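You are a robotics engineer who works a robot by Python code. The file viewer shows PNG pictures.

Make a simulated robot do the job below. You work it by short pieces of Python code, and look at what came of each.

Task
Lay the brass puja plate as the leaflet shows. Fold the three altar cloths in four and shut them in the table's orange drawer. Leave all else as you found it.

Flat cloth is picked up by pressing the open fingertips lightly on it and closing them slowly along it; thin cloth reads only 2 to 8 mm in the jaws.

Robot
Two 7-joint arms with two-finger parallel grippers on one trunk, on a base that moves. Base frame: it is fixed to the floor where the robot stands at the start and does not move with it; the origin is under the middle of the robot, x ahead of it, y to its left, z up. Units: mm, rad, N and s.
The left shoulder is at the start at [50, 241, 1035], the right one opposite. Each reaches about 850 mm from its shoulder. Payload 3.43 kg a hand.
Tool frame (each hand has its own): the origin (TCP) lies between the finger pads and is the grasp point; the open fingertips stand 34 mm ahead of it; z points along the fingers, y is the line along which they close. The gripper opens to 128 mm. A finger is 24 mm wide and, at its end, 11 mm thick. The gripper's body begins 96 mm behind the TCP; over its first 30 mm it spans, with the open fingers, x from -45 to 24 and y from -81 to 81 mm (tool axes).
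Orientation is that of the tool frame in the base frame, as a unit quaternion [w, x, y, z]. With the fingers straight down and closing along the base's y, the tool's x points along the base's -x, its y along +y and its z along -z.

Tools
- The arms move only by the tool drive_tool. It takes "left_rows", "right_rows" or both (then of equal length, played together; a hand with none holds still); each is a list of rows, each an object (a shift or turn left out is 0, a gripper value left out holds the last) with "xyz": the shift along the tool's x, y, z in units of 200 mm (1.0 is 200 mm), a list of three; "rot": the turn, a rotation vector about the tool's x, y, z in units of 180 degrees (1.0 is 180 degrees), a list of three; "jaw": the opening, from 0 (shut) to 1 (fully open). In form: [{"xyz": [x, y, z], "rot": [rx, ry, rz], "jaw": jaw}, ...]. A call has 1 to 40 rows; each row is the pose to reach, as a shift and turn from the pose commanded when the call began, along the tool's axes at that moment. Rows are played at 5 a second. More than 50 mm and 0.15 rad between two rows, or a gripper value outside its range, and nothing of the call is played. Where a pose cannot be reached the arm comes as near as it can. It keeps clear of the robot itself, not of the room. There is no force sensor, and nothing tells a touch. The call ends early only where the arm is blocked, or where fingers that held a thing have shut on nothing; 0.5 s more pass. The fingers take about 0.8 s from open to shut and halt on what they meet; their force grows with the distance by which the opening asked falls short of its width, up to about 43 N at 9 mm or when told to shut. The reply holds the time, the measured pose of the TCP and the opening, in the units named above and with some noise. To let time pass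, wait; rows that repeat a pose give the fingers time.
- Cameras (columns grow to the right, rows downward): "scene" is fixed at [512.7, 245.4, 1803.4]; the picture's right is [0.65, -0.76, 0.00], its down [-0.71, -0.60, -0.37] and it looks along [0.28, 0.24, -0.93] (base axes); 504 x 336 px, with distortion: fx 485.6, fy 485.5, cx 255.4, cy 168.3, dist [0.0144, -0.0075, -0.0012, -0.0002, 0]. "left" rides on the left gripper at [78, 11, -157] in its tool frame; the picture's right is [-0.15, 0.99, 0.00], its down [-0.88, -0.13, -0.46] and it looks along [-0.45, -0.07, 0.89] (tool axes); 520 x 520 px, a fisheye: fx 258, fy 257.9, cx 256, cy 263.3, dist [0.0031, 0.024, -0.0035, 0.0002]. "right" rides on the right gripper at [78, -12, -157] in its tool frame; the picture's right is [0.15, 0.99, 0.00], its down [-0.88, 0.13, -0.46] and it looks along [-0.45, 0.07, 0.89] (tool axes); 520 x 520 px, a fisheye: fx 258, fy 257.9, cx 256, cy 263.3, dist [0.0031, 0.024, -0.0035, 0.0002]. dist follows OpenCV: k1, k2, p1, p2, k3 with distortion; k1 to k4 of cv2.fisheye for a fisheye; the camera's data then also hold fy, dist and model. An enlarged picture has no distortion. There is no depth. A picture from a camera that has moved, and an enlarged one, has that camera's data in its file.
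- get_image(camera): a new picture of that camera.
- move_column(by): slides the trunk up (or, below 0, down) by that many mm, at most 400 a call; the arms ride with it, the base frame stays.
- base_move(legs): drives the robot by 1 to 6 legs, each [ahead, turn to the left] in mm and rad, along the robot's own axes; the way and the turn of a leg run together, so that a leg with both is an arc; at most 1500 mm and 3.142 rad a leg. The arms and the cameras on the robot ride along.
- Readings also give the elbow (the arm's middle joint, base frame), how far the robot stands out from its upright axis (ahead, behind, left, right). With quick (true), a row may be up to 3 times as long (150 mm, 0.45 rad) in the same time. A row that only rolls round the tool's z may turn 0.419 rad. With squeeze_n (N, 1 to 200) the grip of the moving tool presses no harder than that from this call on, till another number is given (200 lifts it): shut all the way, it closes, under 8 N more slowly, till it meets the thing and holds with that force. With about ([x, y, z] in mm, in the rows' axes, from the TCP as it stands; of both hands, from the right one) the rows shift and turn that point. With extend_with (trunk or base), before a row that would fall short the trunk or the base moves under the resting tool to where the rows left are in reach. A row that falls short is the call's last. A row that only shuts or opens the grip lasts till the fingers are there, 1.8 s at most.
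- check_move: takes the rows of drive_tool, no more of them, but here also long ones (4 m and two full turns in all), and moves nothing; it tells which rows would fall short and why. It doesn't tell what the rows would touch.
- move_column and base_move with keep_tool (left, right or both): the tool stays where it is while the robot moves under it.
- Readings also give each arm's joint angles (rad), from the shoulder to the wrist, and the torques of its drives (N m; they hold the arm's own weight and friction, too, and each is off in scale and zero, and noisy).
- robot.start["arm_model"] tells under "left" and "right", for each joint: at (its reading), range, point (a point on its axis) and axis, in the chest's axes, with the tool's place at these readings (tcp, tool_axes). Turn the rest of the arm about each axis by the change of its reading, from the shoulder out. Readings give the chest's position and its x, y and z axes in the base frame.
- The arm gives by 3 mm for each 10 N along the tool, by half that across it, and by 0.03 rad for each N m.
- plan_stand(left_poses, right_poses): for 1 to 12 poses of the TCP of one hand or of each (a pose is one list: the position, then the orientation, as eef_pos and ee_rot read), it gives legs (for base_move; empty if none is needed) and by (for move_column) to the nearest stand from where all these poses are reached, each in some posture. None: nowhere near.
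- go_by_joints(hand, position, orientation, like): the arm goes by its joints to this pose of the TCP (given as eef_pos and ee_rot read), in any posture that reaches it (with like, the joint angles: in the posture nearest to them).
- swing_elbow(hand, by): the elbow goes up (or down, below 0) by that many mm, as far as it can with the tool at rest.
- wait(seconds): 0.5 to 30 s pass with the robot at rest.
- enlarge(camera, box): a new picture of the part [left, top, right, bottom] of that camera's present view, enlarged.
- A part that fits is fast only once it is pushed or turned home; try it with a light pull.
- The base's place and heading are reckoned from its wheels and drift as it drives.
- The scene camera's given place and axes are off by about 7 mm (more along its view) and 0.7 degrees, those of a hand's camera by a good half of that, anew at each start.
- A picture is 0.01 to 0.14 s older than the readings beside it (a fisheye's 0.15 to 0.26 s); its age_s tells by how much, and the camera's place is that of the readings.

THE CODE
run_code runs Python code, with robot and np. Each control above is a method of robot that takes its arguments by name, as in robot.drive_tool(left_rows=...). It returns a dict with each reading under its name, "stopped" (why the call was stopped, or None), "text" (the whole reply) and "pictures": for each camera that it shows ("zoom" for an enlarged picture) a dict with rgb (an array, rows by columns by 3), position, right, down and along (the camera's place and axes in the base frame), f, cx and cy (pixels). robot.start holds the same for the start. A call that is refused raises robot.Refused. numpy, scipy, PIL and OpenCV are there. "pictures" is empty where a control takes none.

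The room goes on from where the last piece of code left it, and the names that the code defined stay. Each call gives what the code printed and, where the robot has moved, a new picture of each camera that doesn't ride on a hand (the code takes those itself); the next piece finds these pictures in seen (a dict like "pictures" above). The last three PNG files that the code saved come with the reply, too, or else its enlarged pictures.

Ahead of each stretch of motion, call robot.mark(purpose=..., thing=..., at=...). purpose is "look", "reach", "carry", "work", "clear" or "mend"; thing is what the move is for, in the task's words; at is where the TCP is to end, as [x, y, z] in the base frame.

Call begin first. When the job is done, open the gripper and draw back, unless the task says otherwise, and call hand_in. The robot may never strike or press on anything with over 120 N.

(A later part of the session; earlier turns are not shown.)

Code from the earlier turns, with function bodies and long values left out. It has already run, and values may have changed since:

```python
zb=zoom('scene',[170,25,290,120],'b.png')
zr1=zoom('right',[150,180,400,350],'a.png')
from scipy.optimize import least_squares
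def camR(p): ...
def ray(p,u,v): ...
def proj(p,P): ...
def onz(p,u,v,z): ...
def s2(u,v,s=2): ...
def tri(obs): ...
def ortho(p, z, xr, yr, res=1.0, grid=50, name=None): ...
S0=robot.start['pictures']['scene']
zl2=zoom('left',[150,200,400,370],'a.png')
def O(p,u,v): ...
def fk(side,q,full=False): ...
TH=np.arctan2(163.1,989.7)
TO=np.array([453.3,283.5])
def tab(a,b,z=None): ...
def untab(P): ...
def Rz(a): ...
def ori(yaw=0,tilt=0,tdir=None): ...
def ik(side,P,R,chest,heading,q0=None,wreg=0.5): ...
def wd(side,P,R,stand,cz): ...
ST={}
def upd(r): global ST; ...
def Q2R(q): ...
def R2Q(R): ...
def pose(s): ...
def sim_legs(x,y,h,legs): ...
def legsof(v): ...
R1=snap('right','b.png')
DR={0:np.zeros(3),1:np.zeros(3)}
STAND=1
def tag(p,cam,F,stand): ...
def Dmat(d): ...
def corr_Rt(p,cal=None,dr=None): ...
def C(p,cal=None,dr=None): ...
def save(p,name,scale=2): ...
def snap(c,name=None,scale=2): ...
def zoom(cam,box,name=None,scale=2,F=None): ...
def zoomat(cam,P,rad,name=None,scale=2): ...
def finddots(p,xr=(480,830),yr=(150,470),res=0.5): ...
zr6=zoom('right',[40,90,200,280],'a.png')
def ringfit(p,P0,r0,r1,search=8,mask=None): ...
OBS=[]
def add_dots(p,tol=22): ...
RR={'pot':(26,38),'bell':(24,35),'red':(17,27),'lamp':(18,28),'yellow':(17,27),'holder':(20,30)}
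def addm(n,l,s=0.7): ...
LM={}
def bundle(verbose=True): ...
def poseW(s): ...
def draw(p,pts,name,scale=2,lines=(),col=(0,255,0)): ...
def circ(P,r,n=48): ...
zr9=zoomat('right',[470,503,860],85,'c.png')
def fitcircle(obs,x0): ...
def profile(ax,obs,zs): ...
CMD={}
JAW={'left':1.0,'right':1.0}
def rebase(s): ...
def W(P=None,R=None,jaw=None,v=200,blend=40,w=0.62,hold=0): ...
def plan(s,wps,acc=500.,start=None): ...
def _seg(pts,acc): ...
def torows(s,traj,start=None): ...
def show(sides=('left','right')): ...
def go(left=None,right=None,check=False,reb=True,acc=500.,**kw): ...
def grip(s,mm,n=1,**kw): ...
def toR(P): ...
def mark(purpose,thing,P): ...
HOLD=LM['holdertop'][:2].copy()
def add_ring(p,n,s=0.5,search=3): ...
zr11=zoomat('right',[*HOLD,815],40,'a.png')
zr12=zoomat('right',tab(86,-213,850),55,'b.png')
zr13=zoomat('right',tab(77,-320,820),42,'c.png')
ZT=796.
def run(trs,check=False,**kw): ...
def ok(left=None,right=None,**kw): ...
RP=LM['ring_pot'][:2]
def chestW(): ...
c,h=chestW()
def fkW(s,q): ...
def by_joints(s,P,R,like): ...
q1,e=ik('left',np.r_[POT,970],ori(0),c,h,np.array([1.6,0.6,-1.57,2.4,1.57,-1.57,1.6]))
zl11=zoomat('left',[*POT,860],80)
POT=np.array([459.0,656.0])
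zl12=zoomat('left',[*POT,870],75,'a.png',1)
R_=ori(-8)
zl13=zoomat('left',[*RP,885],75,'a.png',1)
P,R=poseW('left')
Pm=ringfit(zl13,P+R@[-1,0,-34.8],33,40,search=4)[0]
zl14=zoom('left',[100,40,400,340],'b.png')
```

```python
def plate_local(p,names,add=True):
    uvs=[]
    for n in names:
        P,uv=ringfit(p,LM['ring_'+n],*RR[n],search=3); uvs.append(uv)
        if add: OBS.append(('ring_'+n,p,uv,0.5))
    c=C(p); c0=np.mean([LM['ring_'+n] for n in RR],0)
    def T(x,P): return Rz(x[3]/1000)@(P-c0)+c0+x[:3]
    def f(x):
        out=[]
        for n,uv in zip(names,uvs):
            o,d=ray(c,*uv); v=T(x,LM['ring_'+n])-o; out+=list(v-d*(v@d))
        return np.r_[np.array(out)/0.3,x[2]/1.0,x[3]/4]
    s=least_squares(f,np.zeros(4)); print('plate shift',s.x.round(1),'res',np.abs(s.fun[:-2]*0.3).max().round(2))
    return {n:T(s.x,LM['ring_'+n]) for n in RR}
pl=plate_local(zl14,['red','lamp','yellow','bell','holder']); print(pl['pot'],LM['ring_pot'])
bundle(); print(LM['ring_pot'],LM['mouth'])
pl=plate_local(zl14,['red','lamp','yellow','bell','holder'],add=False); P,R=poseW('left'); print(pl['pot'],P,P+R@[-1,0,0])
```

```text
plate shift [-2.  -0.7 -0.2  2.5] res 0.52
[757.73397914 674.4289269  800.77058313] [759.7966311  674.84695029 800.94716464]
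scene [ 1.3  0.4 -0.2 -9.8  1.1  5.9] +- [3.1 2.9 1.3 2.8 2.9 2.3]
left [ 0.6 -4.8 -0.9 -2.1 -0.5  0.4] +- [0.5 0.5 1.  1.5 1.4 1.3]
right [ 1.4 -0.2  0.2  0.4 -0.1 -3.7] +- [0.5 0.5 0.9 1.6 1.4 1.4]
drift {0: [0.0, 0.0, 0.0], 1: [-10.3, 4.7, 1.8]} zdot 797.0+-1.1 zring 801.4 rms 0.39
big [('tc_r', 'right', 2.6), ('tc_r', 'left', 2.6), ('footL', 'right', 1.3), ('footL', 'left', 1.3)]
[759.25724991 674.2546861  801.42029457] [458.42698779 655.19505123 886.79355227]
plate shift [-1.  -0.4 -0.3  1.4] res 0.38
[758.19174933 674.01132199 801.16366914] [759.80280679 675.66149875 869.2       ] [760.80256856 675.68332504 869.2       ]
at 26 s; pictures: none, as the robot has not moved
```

```python
T_=np.array([757.4,674.2])
go([W([*T_,862],R_,v=60,blend=3),W([*T_,854.5],R_,v=25)])
print(ST['left_joint torques'])
mark('clear','pot',[*T_,940])
grip('left',128)
COCO=LM['cocotop'][:2].copy()
mark('reach','coconut',[*COCO,860])
go([W([*T_,965],R_,v=200,blend=40),W([*COCO,990],ori(-20),v=230,blend=20),W([*COCO,975],ori(-20))])
zs=zoomat('scene',[*RP,830],75,'a.png'); Pm,uv=ringfit(zs,np.r_[RP,890],33,40,search=4); print(Pm,LM['ring_pot'])
zl15=zoomat('left',[*COCO,870],75,'b.png')
zr14=zoomat('right',[*RP,830],90,'c.png',1)
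```

```text
t 26.4 3 rows
left tab [364.8 335.9 855.7] err [-1.2 -0.1 -1.2] rot err 0.0001 open 95.3 q [1.48, 0.36, -1.59, 1.18, 1.51, -1.49, 0.76] elb [ 172.  550. 1117.]
[15.47, -1.0, 6.37, 0.64, 0.13, 0.18, 0.06]
t 27.4 1 rows
left tab [364.7 335.9 854.4] err [-1.1 -0.1  0.1] rot err 0.0101 open 127.9 q [1.48, 0.36, -1.59, 1.18, 1.51, -1.49, 0.76] elb [ 172.  550. 1116.]
t 30.3 12 rows
left tab [ 49.3 215.4 973.9] err [ 1.7 -1.   1.1] rot err 0.0074 open 127.9 q [1.73, 0.14, -1.46, 2.11, 1.77, -1.61, 1.69] elb [ 177.  484. 1195.]
[758.50346639 674.44377862 890.        ] [759.25724991 674.2546861  801.42029457]
Traceback (most recent call last):
  File "code31", line 12, in <module>
    zr14=zoomat('right',[*RP,830],90,'c.png',1)
  File "code17", line 38, in zoomat
    return zoom(cam,box,name,scale,F)
  File "code17", line 31, in zoom
    z=robot.enlarge(camera=cam, box=[int(round(b)) for b in box])['pictures']['zoom']; tag(z,cam,F,STAND)
      ~~~~~~~~~~~~~^^^^^^^^^^^^^^^^^^^^^^^^^^^^^^^^^^^^^^^^^^^^^^
Refused: 539 is not a number from 0 to 520
at 30 s; pictures: scene, a.png, b.png
```

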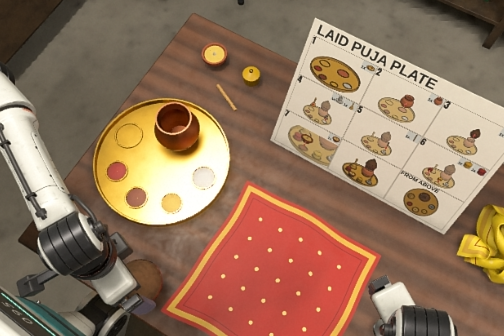

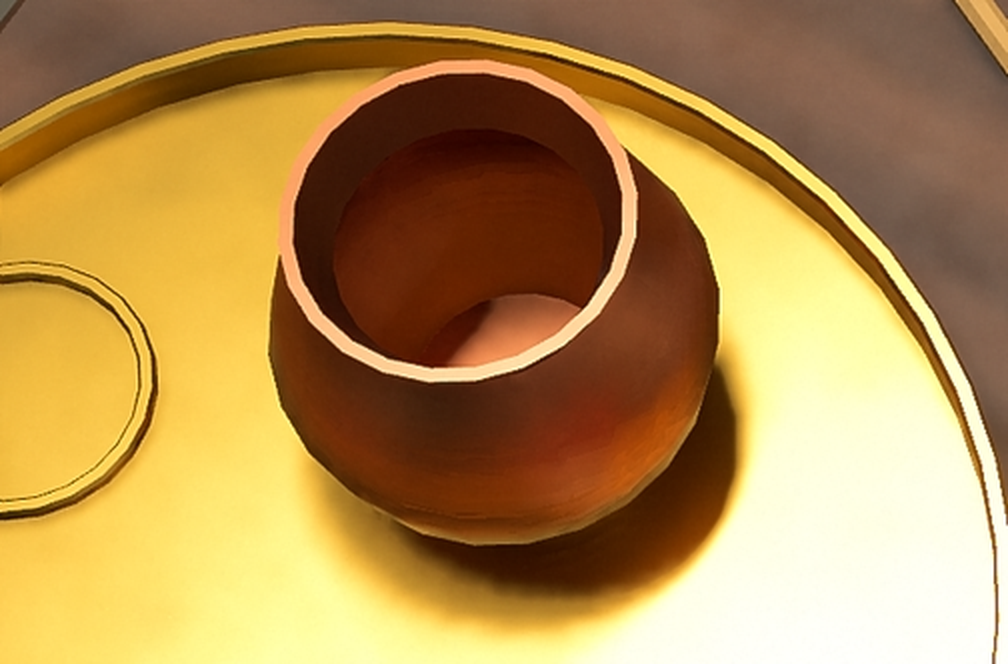

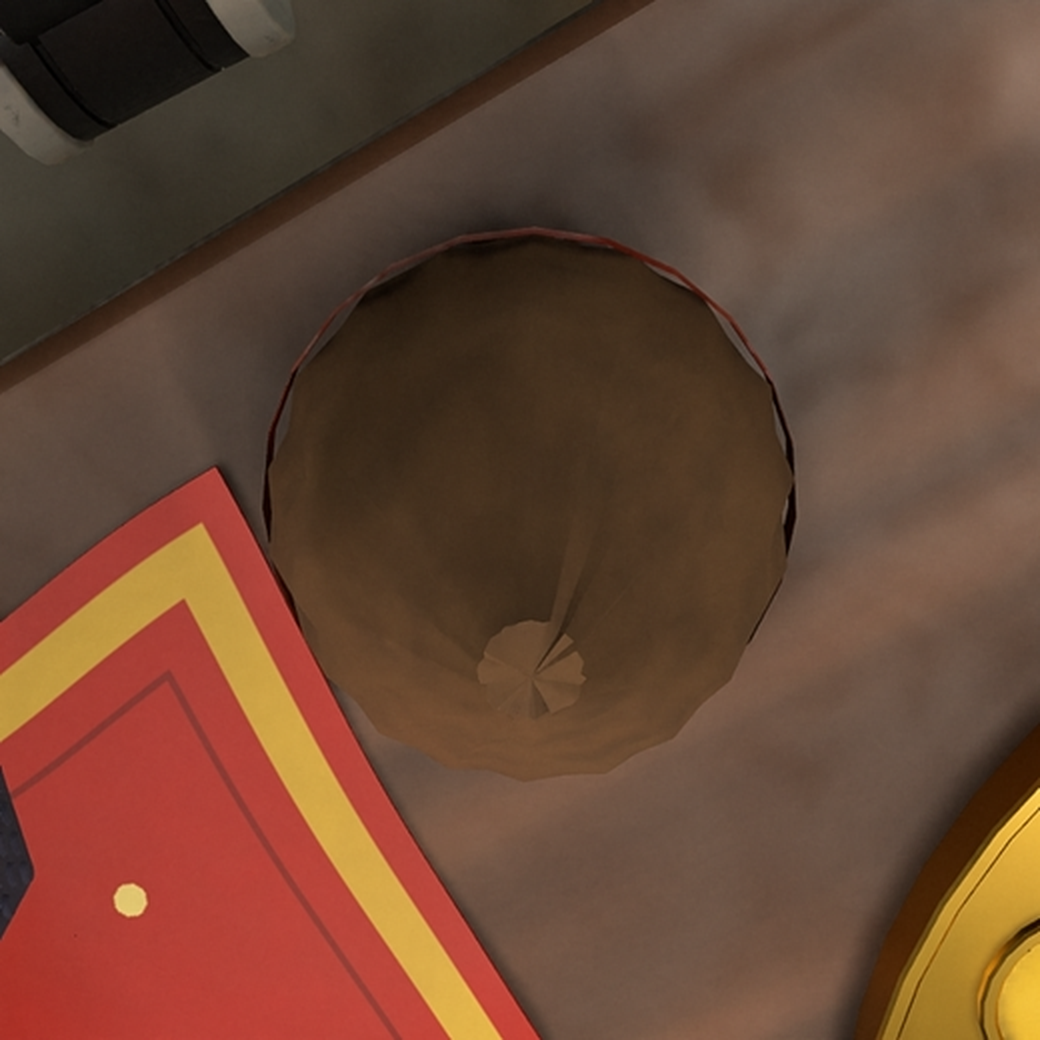

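```python
print(onz(C(zl15),*s2(532,677),LM['cocotop'][2]),LM['cocotop'])
print(fitcircle([(zl15,[(535,228),(365,285),(265,500),(700,288),(797,480),(295,370),(770,380)]),(zr9,[(560,365),(775,620),(590,850),(700,800),(430,770),(410,435)]),(zl2,[(640,465),(560,495),(720,482)])],[469,503,843,44]))
POTM=Pm.copy()
R_=ori(-20)
mark('reach','coconut',[*COCO,860])
assert ok([W([*COCO,860],R_,blend=0),W([*COCO,990],R_),W([*POTM[:2],990],ori(-10)),W([*POTM[:2],935],ori(-10))])
go([W([*COCO,860],R_,v=160)])
grip('left',0,squeeze_n=30)
zl16=zoomat('left',[*COCO,870],75,'a.png',1)
```

```text
[471.14534354 503.26098441 916.77507368] [468.65850828 502.97640545 916.77507368]
(array([468.6, 503.4, 844.4,  44.5]), np.float64(2.1))
19 rows; every row is in reach
t 31.7 5 rows
left tab [ 50.  213.9 859.1] err [0.8 0.3 0.9] rot err 0.0052 open 127.9 q [1.53, 0.13, -1.72, 2.11, 1.46, -1.46, 1.7] elb [ 181.  479. 1130.]
t 33.5 1 rows
left tab [ 50.4 213.9 860. ] err [0.4 0.2 0. ] rot err 0.004 open 85.9 q [1.53, 0.13, -1.72, 2.11, 1.46, -1.47, 1.7] elb [ 181.  479. 1131.]
at 34 s; pictures: scene, a.png
```

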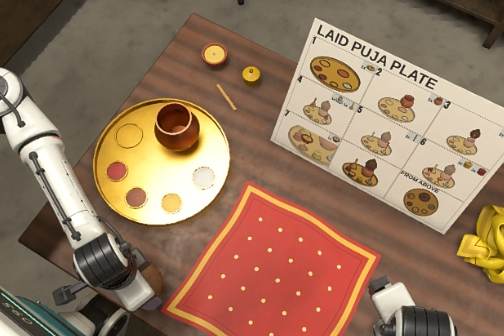

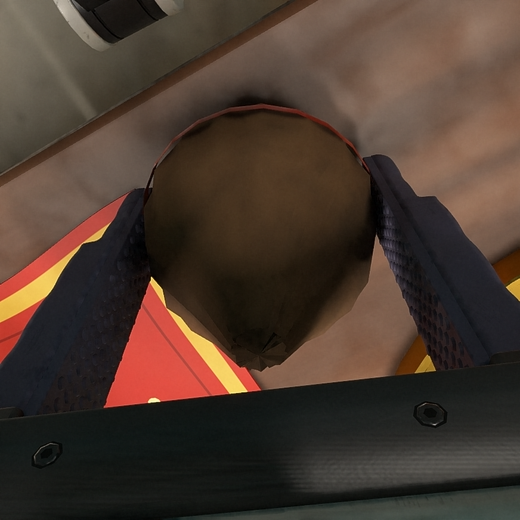

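```python
T_=np.array([758.0,674.0]); R_=ori(-10)
mark('carry','coconut',[*T_,934])
go([W([*(COCO+[25,15]),940],ori(-20),v=170,blend=60),W([*(T_-[90,55]),988],ori(-13),v=200,blend=50),W([*T_,985],R_,v=160,blend=20),W([*T_,943],R_,v=80)])
print(ST['left_joint torques'])
zl17=zoomat('left',[*T_,930],85,'a.png',1)
zs=zoomat('scene',[*RP,890],75,'b.png')
```

```text
t 36.7 14 rows
left tab [365.1 336.5 941.3] err [-0.8 -0.9  1.7] rot err 0.0054 open 85.9 q [1.64, 0.37, -1.57, 1.19, 1.62, -1.61, 0.72] elb [ 173.  552. 1164.]
[18.83, -0.02, 7.55, 0.22, 0.1, 0.0, 0.06]
at 37 s; pictures: scene, a.png, b.png
```

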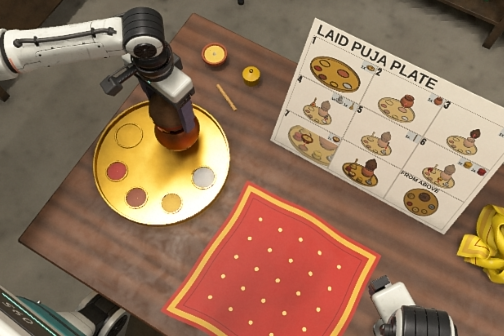

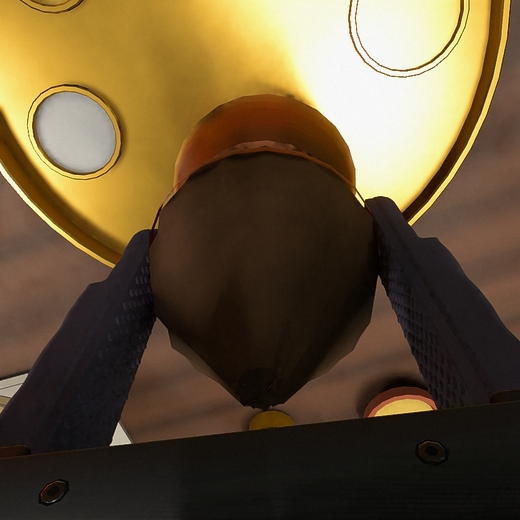

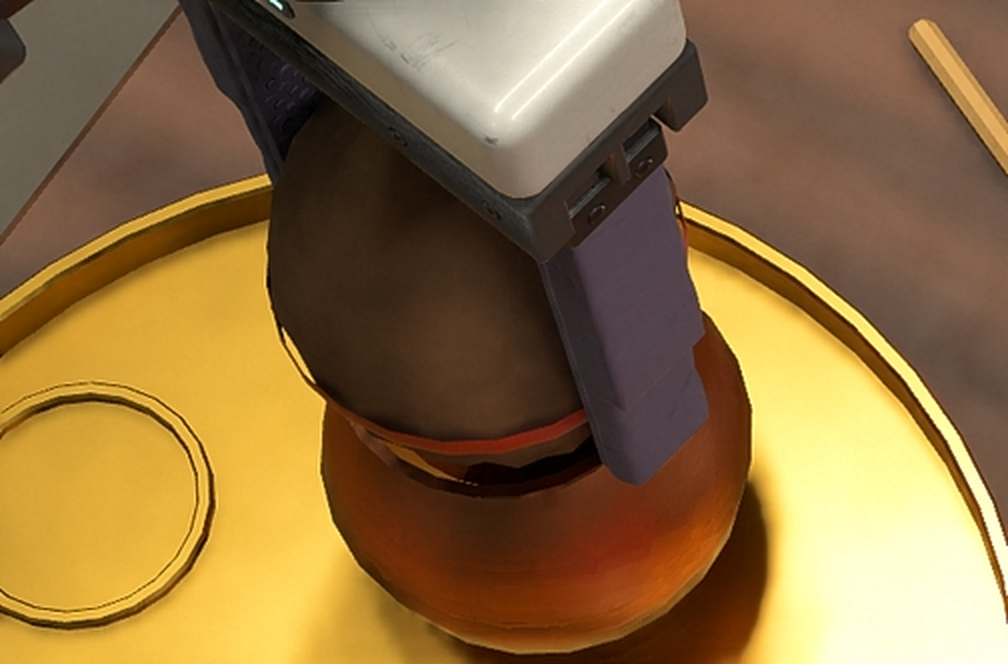

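```python
def descend(s,step,n,tq=0,thr=2.0,errthr=1.2,dirv=np.array([0,0,-1.])):
    t0=ST[s+'_joint torques'][tq]; e0=(CMD[s][0]-poseW(s)[0])@dirv
    for i in range(n):
        CMD_=(CMD[s][0]+dirv*step,CMD[s][1])
        r=upd(robot.drive_tool(**{s+'_rows':torows(s,[(CMD_[0],CMD_[1],JAW[s])])})); CMD[s]=CMD_
        e=(CMD[s][0]-poseW(s)[0])@dirv; t=ST[s+'_joint torques']
        print(round(CMD[s][0][2],1),'lag',round(e-e0,1),t)
        if r['stopped'] or e-e0>errthr or abs(t[tq]-t0)>thr: return True
    return False
go([W([*T_,933],R_,v=25)]); print(ST['left_joint torques'])
zs=zoomat('scene',[*RP,890],75,'b.png'); zl17=zoomat('left',[*T_,930],85,'a.png',1)
```

```text
t 37.4 2 rows
left tab [363.7 336.  939.4] err [ 0.5 -0.2 -6.4] rot err 0.0054 open 85.9 q [1.63, 0.37, -1.57, 1.2, 1.62, -1.61, 0.73] elb [ 172.  553. 1162.]
[12.57, -0.45, 4.73, 0.48, -0.09, 0.52, 0.13]
at 37 s; pictures: scene, b.png, a.png
```

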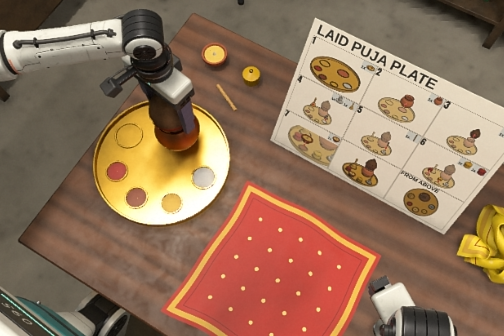

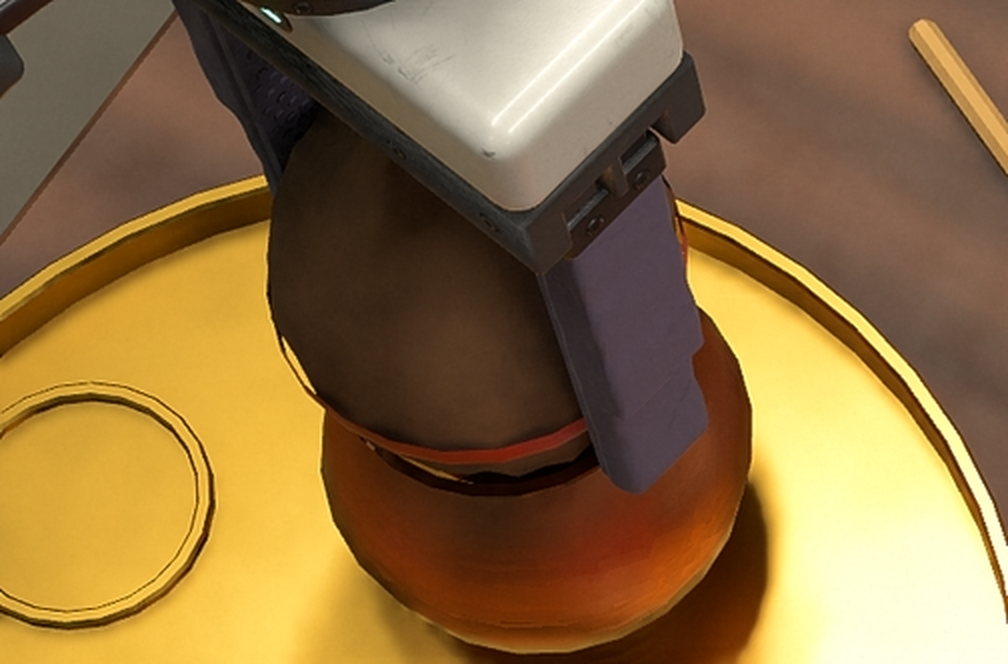

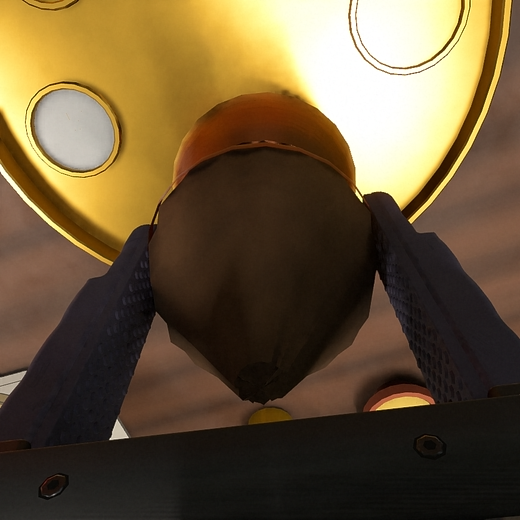

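```python
mark('clear','coconut',tab(300,600,1040))
run({'left':[(CMD['left'][0]+[0,0,5],CMD['left'][1],0.0)]})
grip('left',124)
go([W([*T_,1050],R_,v=200,blend=30),W(tab(330,520,1055),ori(10),v=220),W(tab(320,590,1030),ori(20),jaw=100)])
zs=zoomat('scene',[*RP,900],100,'a.png'); zl18=zoomat('left',[*RP,900],150,'b.png')
# holder, bell, red box
addm('holdertop',[(zr11,510,646)],0.4); addm('redknob',[(zr13,488,623)],0.5)
bundle(False); print(untab(LM['holdertop']),untab(LM['redknob']))
zt=LM['holdertop'][2]
print('hole',fitcircle([(zr11,[(445,640),(572,640),(508,575),(508,703)])],[*HOLD,zt-1,4]))
def rad(p,pts,ax,z): return [round(float(np.hypot(*(onz(C(p),*s2(u,v),z)[:2]-ax))),1) for u,v in pts]
ax=LM['holdertop'][:2]
print('hole',rad(zr11,[(445,640),(572,640),(508,703)],ax,zt-1),'chamfer',rad(zr11,[(431,645),(589,645),(508,722)],ax,zt),'cyl',rad(zr11,[(370,640),(651,640)],ax,zt-1),'base',rad(zr11,[(262,495),(781,495),(520,223)],ax,799))
for z in range(804,830,3): print(z,rad(zr11,[(515,620)],ax,z),end=' ')
print()
print('bell base',fitcircle([(zr12,[(615,452),(772,640),(635,829),(700,480),(745,765),(530,485),(540,780)]),(zr1,[(410,651),(356,692),(463,692),(375,662),(445,662)]),(zr6,[(200,435),(165,477),(165,370)])],[575,85,799,25]))
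```

```text
t 37.8 1 rows
left tab [363.9 336.  939.5] err [ 0.3 -0.2 -1.5] rot err 0.005 open 85.9 q [1.63, 0.37, -1.57, 1.2, 1.62, -1.61, 0.73] elb [ 172.  553. 1162.]
t 38.6 1 rows
left tab [363.7 336.1 938.3] err [ 0.5 -0.3 -0.3] rot err 0.0054 open 123.8 q [1.63, 0.37, -1.57, 1.2, 1.62, -1.61, 0.72] elb [ 172.  553. 1161.]
t 41.2 11 rows
left tab [ 319.4  590.  1030.2] err [ 0.5  0.1 -0.2] rot err 0.0032 open 99.8 q [1.81, 0.98, -1.54, 1.44, 1.67, -1.82, 0.89] elb [  70.  715. 1191.]
[ 220.36754791 -241.39922972  831.4496334 ] [  76.80347402 -321.11814604  838.54892943]
hole (array([ 591. ,  128.3, 1118.1,    0. ]), np.float64(0.0))
hole [6.2, 4.0, 6.1] chamfer [7.2, 5.3, 7.2] cyl [12.1, 10.2] base [23.4, 21.2, 22.0]
804 [10.6] 807 [9.3] 810 [8.0] 813 [6.7] 816 [5.4] 819 [4.0] 822 [2.7] 825 [1.5] 828 [0.7] 
bell base (array([575.4,  87.9, 796.1,  26. ]), np.float64(1.9))
at 41 s; pictures: scene, a.png, b.png
```

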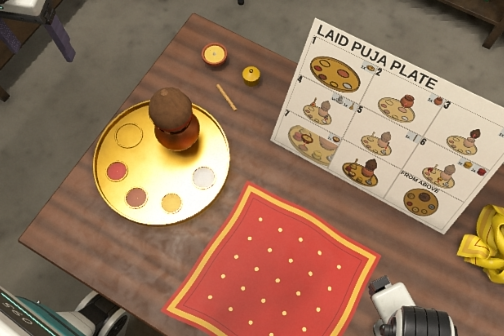

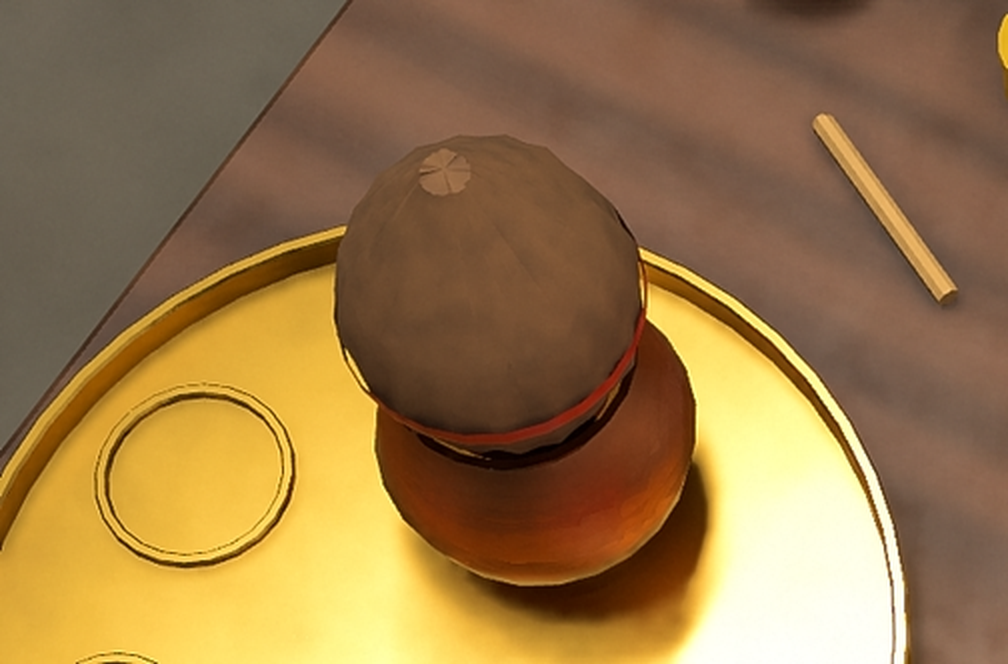

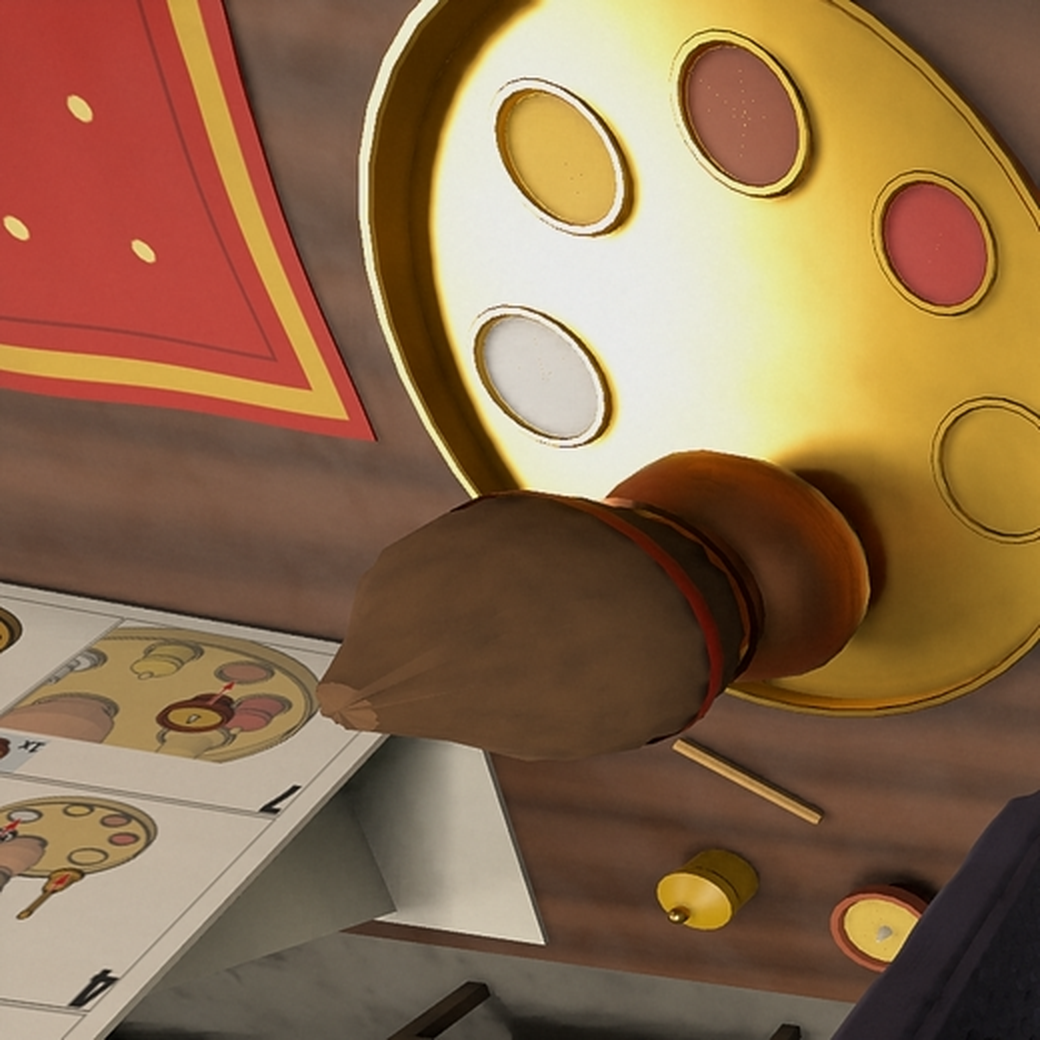

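```python
print('cocotip',tri([O(C(zs),445,172),O(C(zl18),347,706)]))
COCOT=tri([O(C(zs),445,172),O(C(zl18),347,706)])[0]
addm('stickR',[(zl18,678,745),(zs,947,296)],0.6); addm('stickL',[(zl18,821,818),(zs,821,120),(zb,417,418)],0.6)
addm('yknob',[(zl18,677,916),(zb,650,319)],0.6); addm('wick',[(zl18,884,932),(zb,394,197)],0.8)
for n in['red','lamp','yellow','holder']: add_ring(zl18,n)
bundle()
for n in ['stickR','stickL','yknob','wick','holdertop','redknob']: print(n,LM[n].round(1),untab(LM[n]).round(1))
BELL=np.array([575.4,87.9])
def axz(p,u,v,ax):
    o,d=ray(C(p),*s2(u,v)); t=(ax-o[:2])@d[:2]/(d[:2]@d[:2]); X=o+t*d; return X.round(1)
print('knob',axz(zr12,518,641,BELL),'collar',axz(zr12,585,648,BELL),axz(zr1,407,753,BELL),axz(zr6,33,405,BELL))
print('knob tri',tri([O(C(zr12),518,641),O(C(R1),0,318)]))
H=onz(C(zr11),*s2(510,646),LM['holdertop'][2]); print(H)
G=np.r_[H[:2],821]; Rh=ori(-35,10); RH=LM['ring_holder']; Rp=ori(40,10)
wr=[W(G-25*Rh[:,2],Rh,jaw=50,v=150,blend=0),W(G+[0,0,60]-25*Rh[:,2],Rh),W(np.r_[RH[:2],880]-25*Rp[:,2],Rp),W(np.r_[RH[:2],825]-25*Rp[:,2],Rp)]
ok(right=wr)
```

```text
cocotip (array([759.3218153 , 675.56466612, 995.8220949 ]), [0.9, 0.9])
red left [ 1.5 -1.   0. ]
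lamp left [ 1.6 -2.1  0. ]
yellow left [1.8 0.3 0. ]
holder left [2.4 0.4 0. ]
scene [ 1.   0.3 -0.2 -9.7  1.7  5.9] +- [3.  2.6 1.2 2.4 2.9 2.2]
left [ 0.8 -4.8 -0.7 -2.2 -1.   1.4] +- [0.5 0.5 1.  1.4 1.4 1.2]
right [ 1.4 -0.3  0.3  0.1 -0.3 -3.3] +- [0.5 0.5 0.9 1.6 1.3 1.4]
drift {0: [0.0, 0.0, 0.0], 1: [-10.3, 4.5, 2.1]} zdot 796.9+-1.1 zring 801.4 rms 0.42
big [('tc_r', 'right', 2.7), ('tc_r', 'left', 2.7), ('footL', 'right', 1.2), ('footL', 'left', 1.2)]
stickR [890.9 621.  799.7] [486.6 261.9 799.7]
stickL [914.6 697.3 797.2] [522.4 333.3 797.2]
yknob [977.1 645.7 836.2] [575.7 272.2 836.2]
wick [965.1 749.9 819.9] [580.8 376.9 819.9]
holdertop [710.1  80.9 831.3] [ 220.4 -241.7  831.3]
redknob [581.3 -21.1 838.4] [  76.8 -321.3  838.4]
knob [575.8  87.8 899.1] collar [576.   87.7 849.4] [575.4  88.  838.3] [575.3  87.9 835.9]
knob tri (array([575.49052081,  88.84044858, 906.18994295]), [0.8, 0.8])
[710.45905587  79.8853673  831.28834901]
22 rows; every row is in reach
at 41 s; pictures: scene
```

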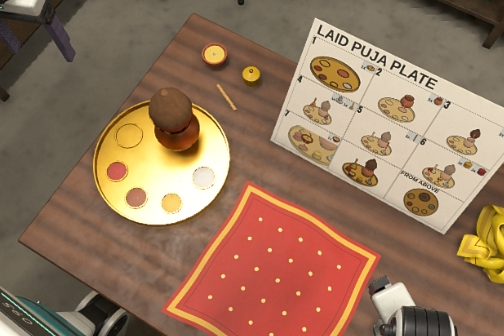

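```python
Pg=G-25*Rh[:,2]
mark('reach','incense holder',Pg)
go(right=[W(Pg-70*Rh[:,2],Rh,jaw=48,v=130,blend=10),W(Pg,Rh,v=110)])
grip('right',0,squeeze_n=20)
z=zoomat('right',np.r_[H[:2],820],35,'a.png',1); P,R=poseW('right')
Hc=ringfit(z,np.r_[H[:2],831.3],5,12,search=3)[0]; HT=R.T@(Hc-P); print(Hc,HT); Rg=R.copy()
```

```text
t 43.0 7 rows
right tab [ 217.  -240.   844.6] err [ 0.1 -0.3  1. ] rot err 0.004 open 48.0 q [1.66, 1.32, -1.9, 1.73, -1.73, 1.24, -2.14] elb [ -89. -302. 1148.]
t 45.0 1 rows
right tab [ 217.1 -239.9  845.7] err [-0.  -0.4 -0.1] rot err 0.0021 open 21.1 q [1.67, 1.32, -1.9, 1.74, -1.73, 1.24, -2.14] elb [ -89. -302. 1148.]
[710.20955052  79.76911216 831.3       ] [-1.77108787 -0.55069838 14.92527789]
at 45 s; pictures: scene, a.png
```

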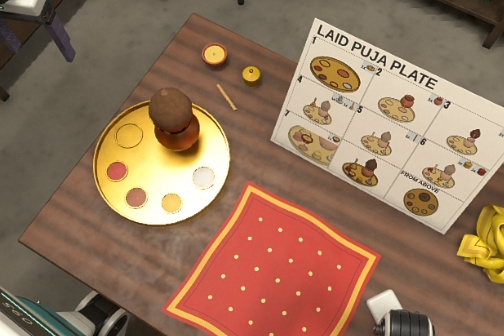

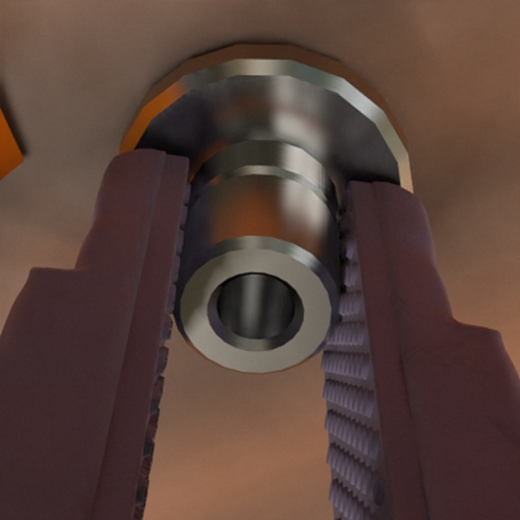

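```python
def handpts(s,jaw):
    pts=[]; o=jaw*64
    for x in np.linspace(-45,24,5):
        for y in np.linspace(-81,81,11):
            for z in(-96,-111,-126): pts.append((x,y,z))
    for x in np.linspace(-48,30,5):
        for y in np.linspace(-81,81,9): pts.append((x,y,-150))
    for a in np.arange(0,6.28,.52):
        for z in(-170,-200,-240,-280): pts.append((50*np.cos(a),50*np.sin(a),z))
    for x in(50,78,105):
        for y in(-35,0,35):
            for z in(-140,-185): pts.append((x,y,z))
    for sg in(-1,1):
        for z,t in[(34,11),(10,13),(-20,17),(-60,19),(-90,19)]:
            for x in(-12,12):
                for y in(o,o+t): pts.append((x,sg*y,z))
    return np.array(pts,float)
POTPROF=np.array([(799,28),(815,38),(830,47),(842,49),(860,44),(875,36),(890,39),(905,40),(923,45),(945,40),(960,32),(978,19),(996,7)],float)
BODIES={'pot':(COCOT[:2],POTPROF)}
def clearance(s,traj):
    res={}
    for k,(P,R,j) in enumerate(traj):
        X=P+handpts(s,j)@R.T
        for n,(ax,prof) in BODIES.items():
            zz=np.arange(prof[0,0],prof[-1,0]+.1,3); rr=np.interp(zz,prof[:,0],prof[:,1]); r=np.hypot(*(X[:,:2]-ax).T)
            d=np.sqrt(np.clip(r[:,None]-rr,0,None)**2+(X[:,2:3]-zz)**2).min()
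            if d<res.get(n,(1e9,))[0]: res[n]=(round(float(d)),k)
        a=(X[:,:2]-TO)@[np.cos(TH),np.sin(TH)]; b=(X[:,:2]-TO)@[-np.sin(TH),np.cos(TH)]
        u=(a-463)*0.515+(X[:,2]-796)*0.857; nrm=-(a-463)*0.857+(X[:,2]-796)*0.515
        d=np.sqrt(np.clip(np.maximum(-u,u-305),0,None)**2+np.clip(np.maximum(b-158,-270-b),0,None)**2+np.clip(nrm,0,None)**2).min()
        if d<res.get('leaflet',(1e9,))[0]: res['leaflet']=(round(float(d)),k)
        m=(a>-5)&(abs(b)<502)
        if m.any():
            d=X[m,2].min()-ZT
            if d<res.get('table',(1e9,))[0]: res['table']=(round(float(d),1),k)
    return res
def clr(s,wps):
    rebase(s); print(s,clearance(s,plan(s,wps)))
print([untab(onz(C(S0),*s2(u,v,3),797)).round() for u,v in [(811,421),(1332,703)]])
def holdat(X,R,off): return np.array(X,float)-R@off
Rp=ori(42,10); RH=LM['ring_holder']
wr=[W(holdat(np.r_[Hc[:2],880]+[0,15,0],Rh,HT),Rh,v=150,blend=30),W(holdat(np.r_[RH[:2],885]+[-30,-110,0],ori(30,10),HT),ori(30,10),v=230,blend=50),W(holdat(np.r_[RH[:2],875],Rp,HT),Rp,v=150,blend=15),W(holdat(np.r_[RH[:2],846],Rp,HT),Rp,v=80)]
clr('right',wr+[W(holdat(np.r_[RH[:2],835],Rp,HT),Rp)])
if ok(right=wr):
    mark('carry','incense holder',holdat(np.r_[RH[:2],835],Rp,HT)); go(right=wr)
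    z1_=zoomat('right',np.r_[RH[:2],815],50,'a.png'); zs=zoomat('scene',np.r_[RH[:2],815],45,'b.png'); z2_=zoomat('left',np.r_[RH[:2],815],45,'c.png')
```

```text
[array([462., 155., 797.]), array([ 459., -269.,  797.])]
right {'pot': (48, 16), 'leaflet': (156, 16), 'table': (17.8, 16)}
17 rows; every row is in reach
t 48.8 17 rows
right tab [303.4 233.  859.8] err [0.9 0.1 0.6] rot err 0.0016 open 21.1 q [1.6, 0.19, -1.78, 1.41, -1.58, 1.22, -2.71] elb [ 142.  -61. 1149.]
at 49 s; pictures: scene, a.png, b.png, c.png
```

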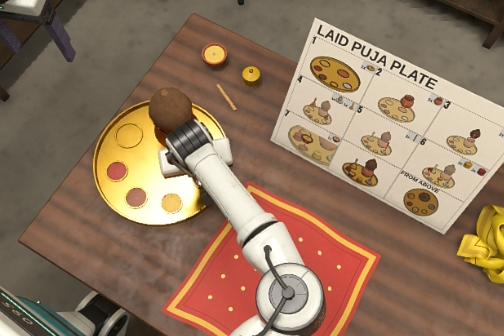

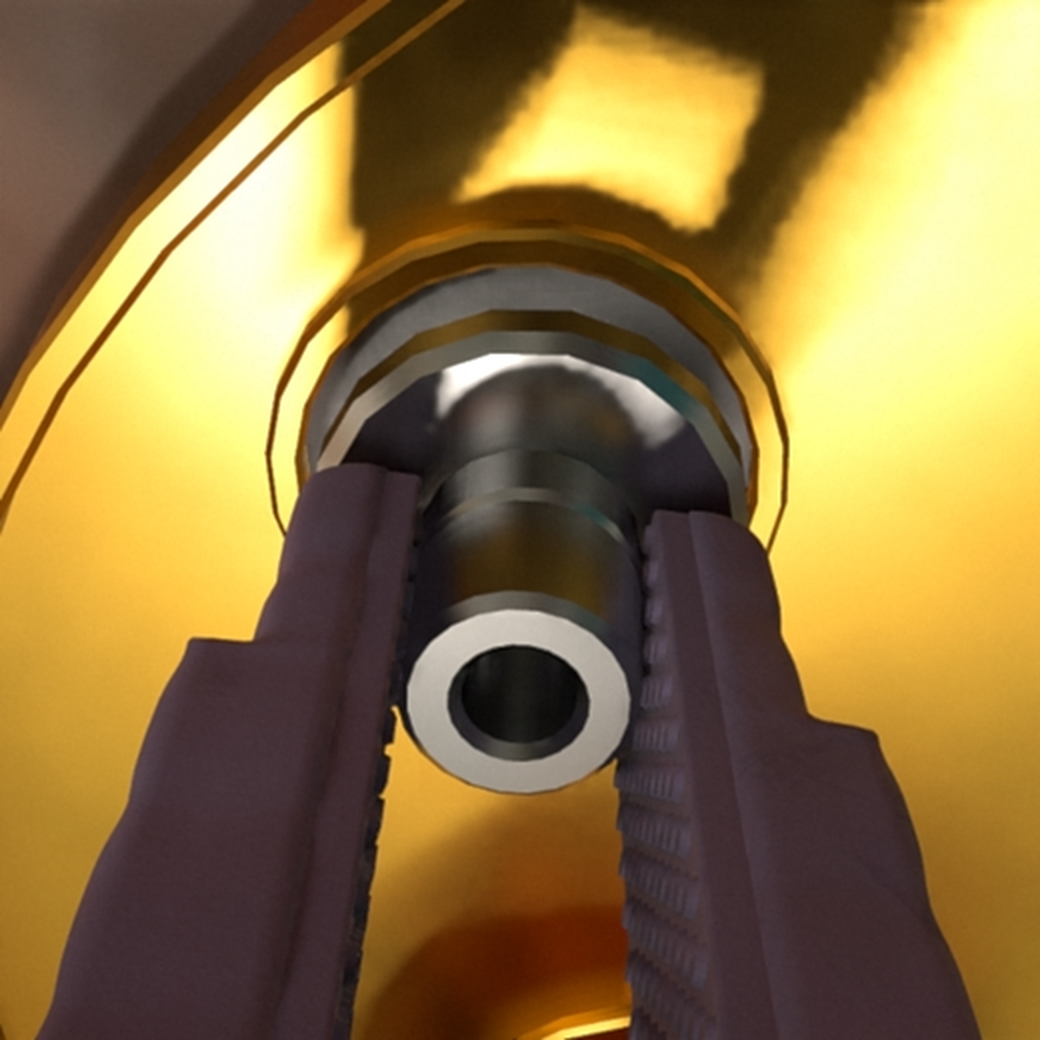

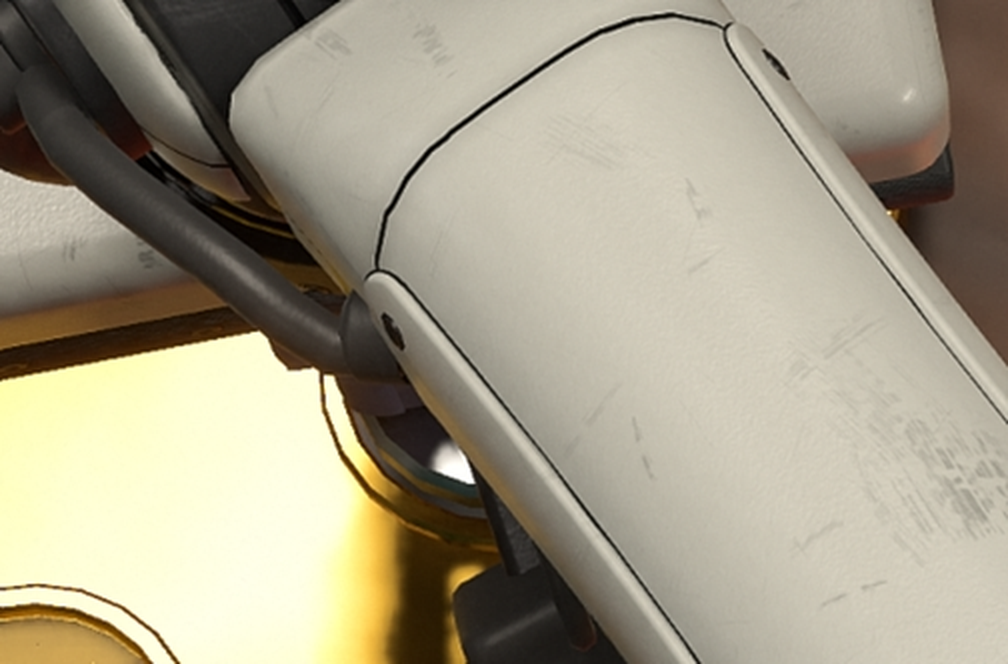

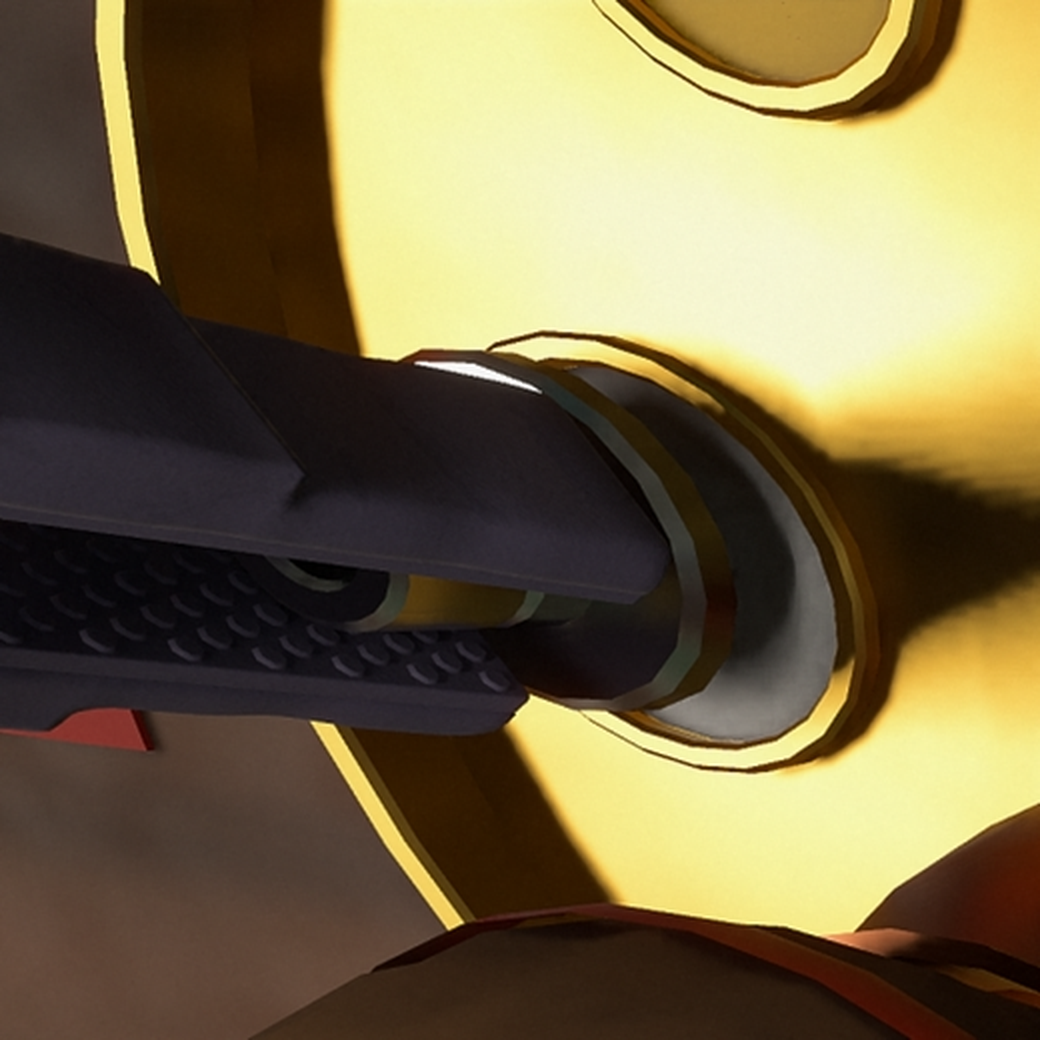

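```python
def circz(p,pts,z,r=None):
    X=np.array([onz(C(p),*s2(u,v),z) for u,v in pts])
    if r is None: s=least_squares(lambda x:np.hypot(*(X[:,:2]-x[:2]).T)-x[2],[*X[:,:2].mean(0),25]); return s.x.round(2)
    s=least_squares(lambda x:np.hypot(*(X[:,:2]-x[:2]).T)-r,X[:,:2].mean(0)); return s.x.round(2)
P,R=poseW('right'); hp=P+R@HT; print('holder top',hp,ringfit(z1_,hp,5,12,search=3)[0])
print('ring',circz(z1_,[(268,452),(786,460),(525,228),(315,318),(735,320),(285,535),(770,548),(420,248),(630,245)],802),RH)
print('base',circz(z1_,[(530,310),(350,400),(710,400),(440,327),(625,330),(748,490),(318,465)],hp[2]-35))
print(circz(z2_,[(545,331),(700,385),(820,530),(858,660),(740,771),(620,735),(830,742)],802))
```

```text
holder top [717.91880936 565.7961353  845.41366707] [717.90054677 565.69947106 845.41366707]
ring [718.69 566.06  27.58] [718.82673546 565.91843193 801.034925  ]
base [717.91 566.11  22.18]
[720.1  563.39  27.71]
at 49 s; pictures: none, as the robot has not moved
```

```python
P,R=poseW('right')
go(right=[W(P+[0.8,0,-11.0],R,v=30)]); print(ST['right_joint torques'])
mark('clear','incense holder',P+[0,0,60])
grip('right',46)
P=CMD['right'][0]; Rb=ori(-30,15); KB=np.r_[BELL,900]
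wr=[W(P+[-12,-14,60],R,v=150,blend=30),W(tab(200,60,985),ori(10,12),v=230,blend=80),W(KB-95*Rb[:,2],Rb,jaw=50,v=200)]
clr('right',wr)
mark('reach','bell',KB-20*Rb[:,2])
if ok(right=wr):
    go(right=wr); zs=zoomat('scene',np.r_[RH[:2],815],45,'b.png',1); z1_=zoomat('right',np.r_[BELL,860],60,'a.png'); z2_=zoomat('left',np.r_[RH[:2],815],45,'c.png',1)
```

```text
t 49.5 2 rows
right tab [303.9 233.3 853.2] err [ 0.4 -0.4 -4.4] rot err 0.0009 open 21.1 q [1.58, 0.18, -1.78, 1.4, -1.59, 1.21, -2.71] elb [ 142.  -58. 1145.]
[12.61, -0.22, 4.73, -0.41, -0.1, -0.31, -0.02]
t 50.2 1 rows
right tab [304.2 233.4 849.3] err [ 0.1 -0.5 -0.5] rot err 0.0047 open 46.1 q [1.58, 0.18, -1.79, 1.4, -1.6, 1.2, -2.71] elb [ 142.  -58. 1143.]
right {'pot': (54, 0), 'leaflet': (145, 0), 'table': (34.5, 0)}
15 rows; every row is in reach
t 53.8 15 rows
right tab [  69.1 -202.6  989.9] err [-2.   1.8  1.9] rot err 0.0101 open 49.2 q [2.07, 1.81, -1.7, 2.36, -1.61, 1.76, -2.16] elb [-230. -303. 1117.]
at 54 s; pictures: scene, b.png, a.png, c.png
```

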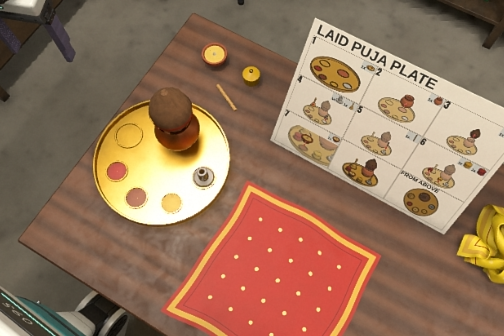

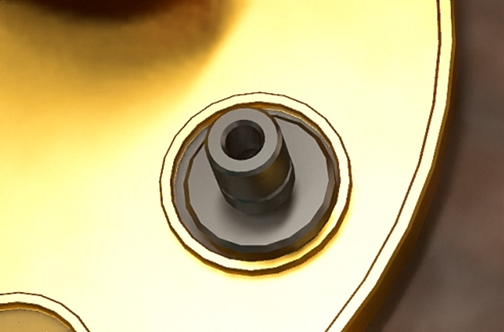

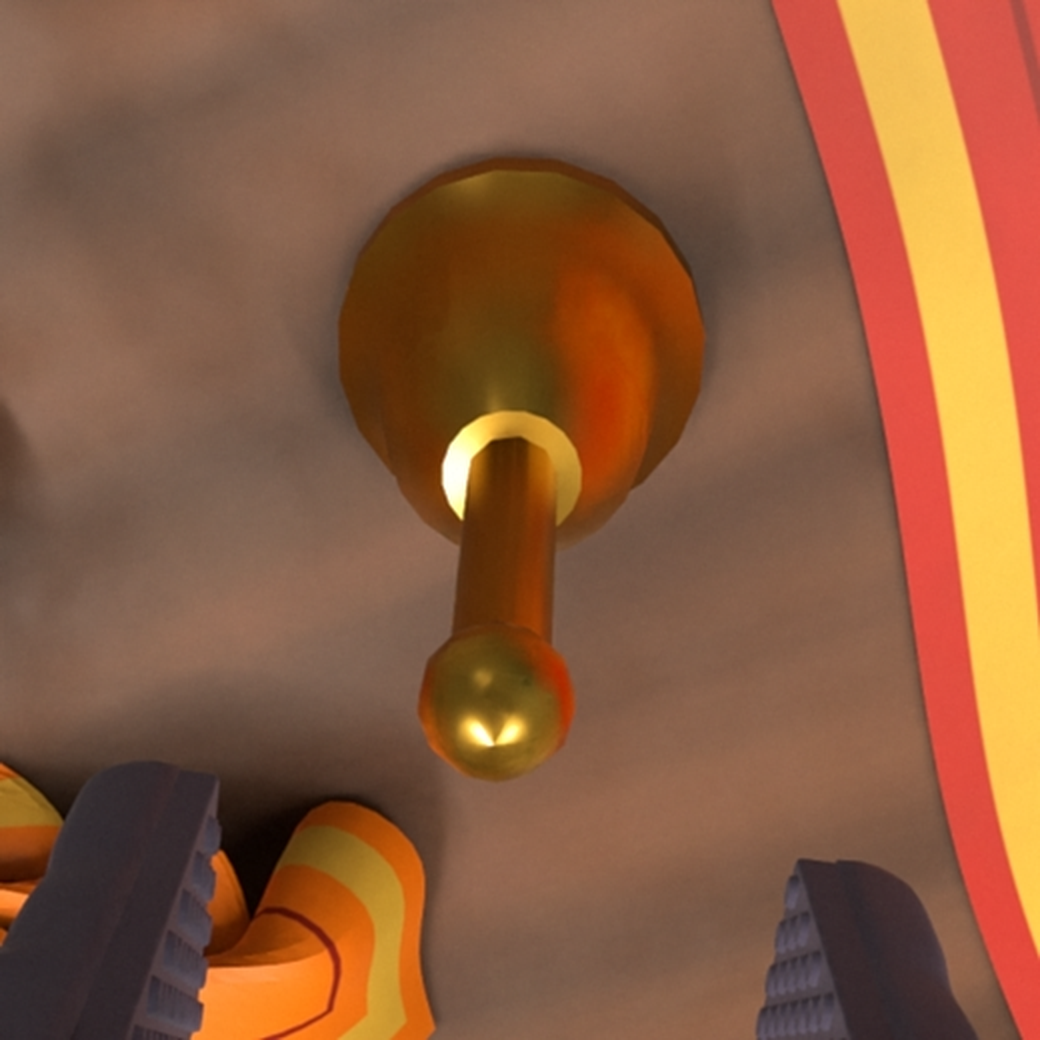

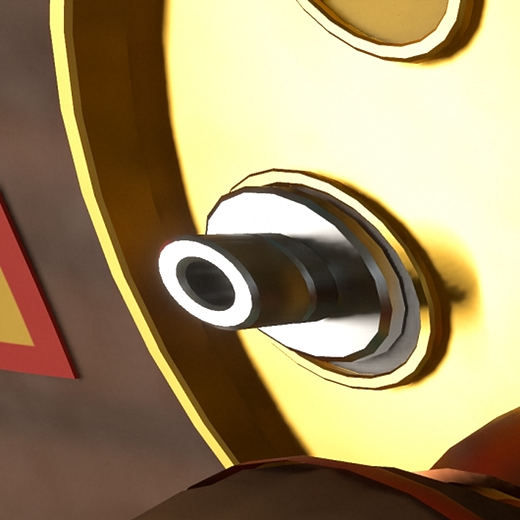

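```python
zs=zoomat('scene',np.r_[RH[:2],815],40); z2_=zoomat('left',np.r_[RH[:2],815],40)
p1,uv1=ringfit(zs,np.r_[RH[:2],836],4,12,search=5); p2,uv2=ringfit(z2_,np.r_[RH[:2],836],4,12,search=6); print(p1,p2,tri([(C(zs),*uv1),(C(z2_),*uv2)]))
X=tri([(C(zs),*uv1),(C(z2_),*uv2)])[0]
L=[circ(X,10),circ(X-[0,0,35],22.2),circ(RH+[0,0,1],27.6)]
draw(zs,[X],'a.png',lines=L); draw(z2_,[X],'b.png',lines=L)
print('knob',tri([O(C(zr12),518,641),O(C(z1_),496,702),O(C(R1),0,318)]), axz(z1_,496,702,BELL))
print(circz(z1_,[(520,157),(385,215),(660,215),(339,340),(705,340)],797))
```

```text
[719.43966398 566.07566077 836.        ] [720.0943007  563.36699019 836.        ] (array([719.10833972, 565.33194614, 838.12539796]), [0.2, 0.2])
knob (array([574.28620505,  87.26982681, 902.47011835]), [2.0, 3.0, 2.4]) [575.   86.5 895.3]
[575.45  86.4   26.24]
at 54 s; pictures: a.png, b.png
```

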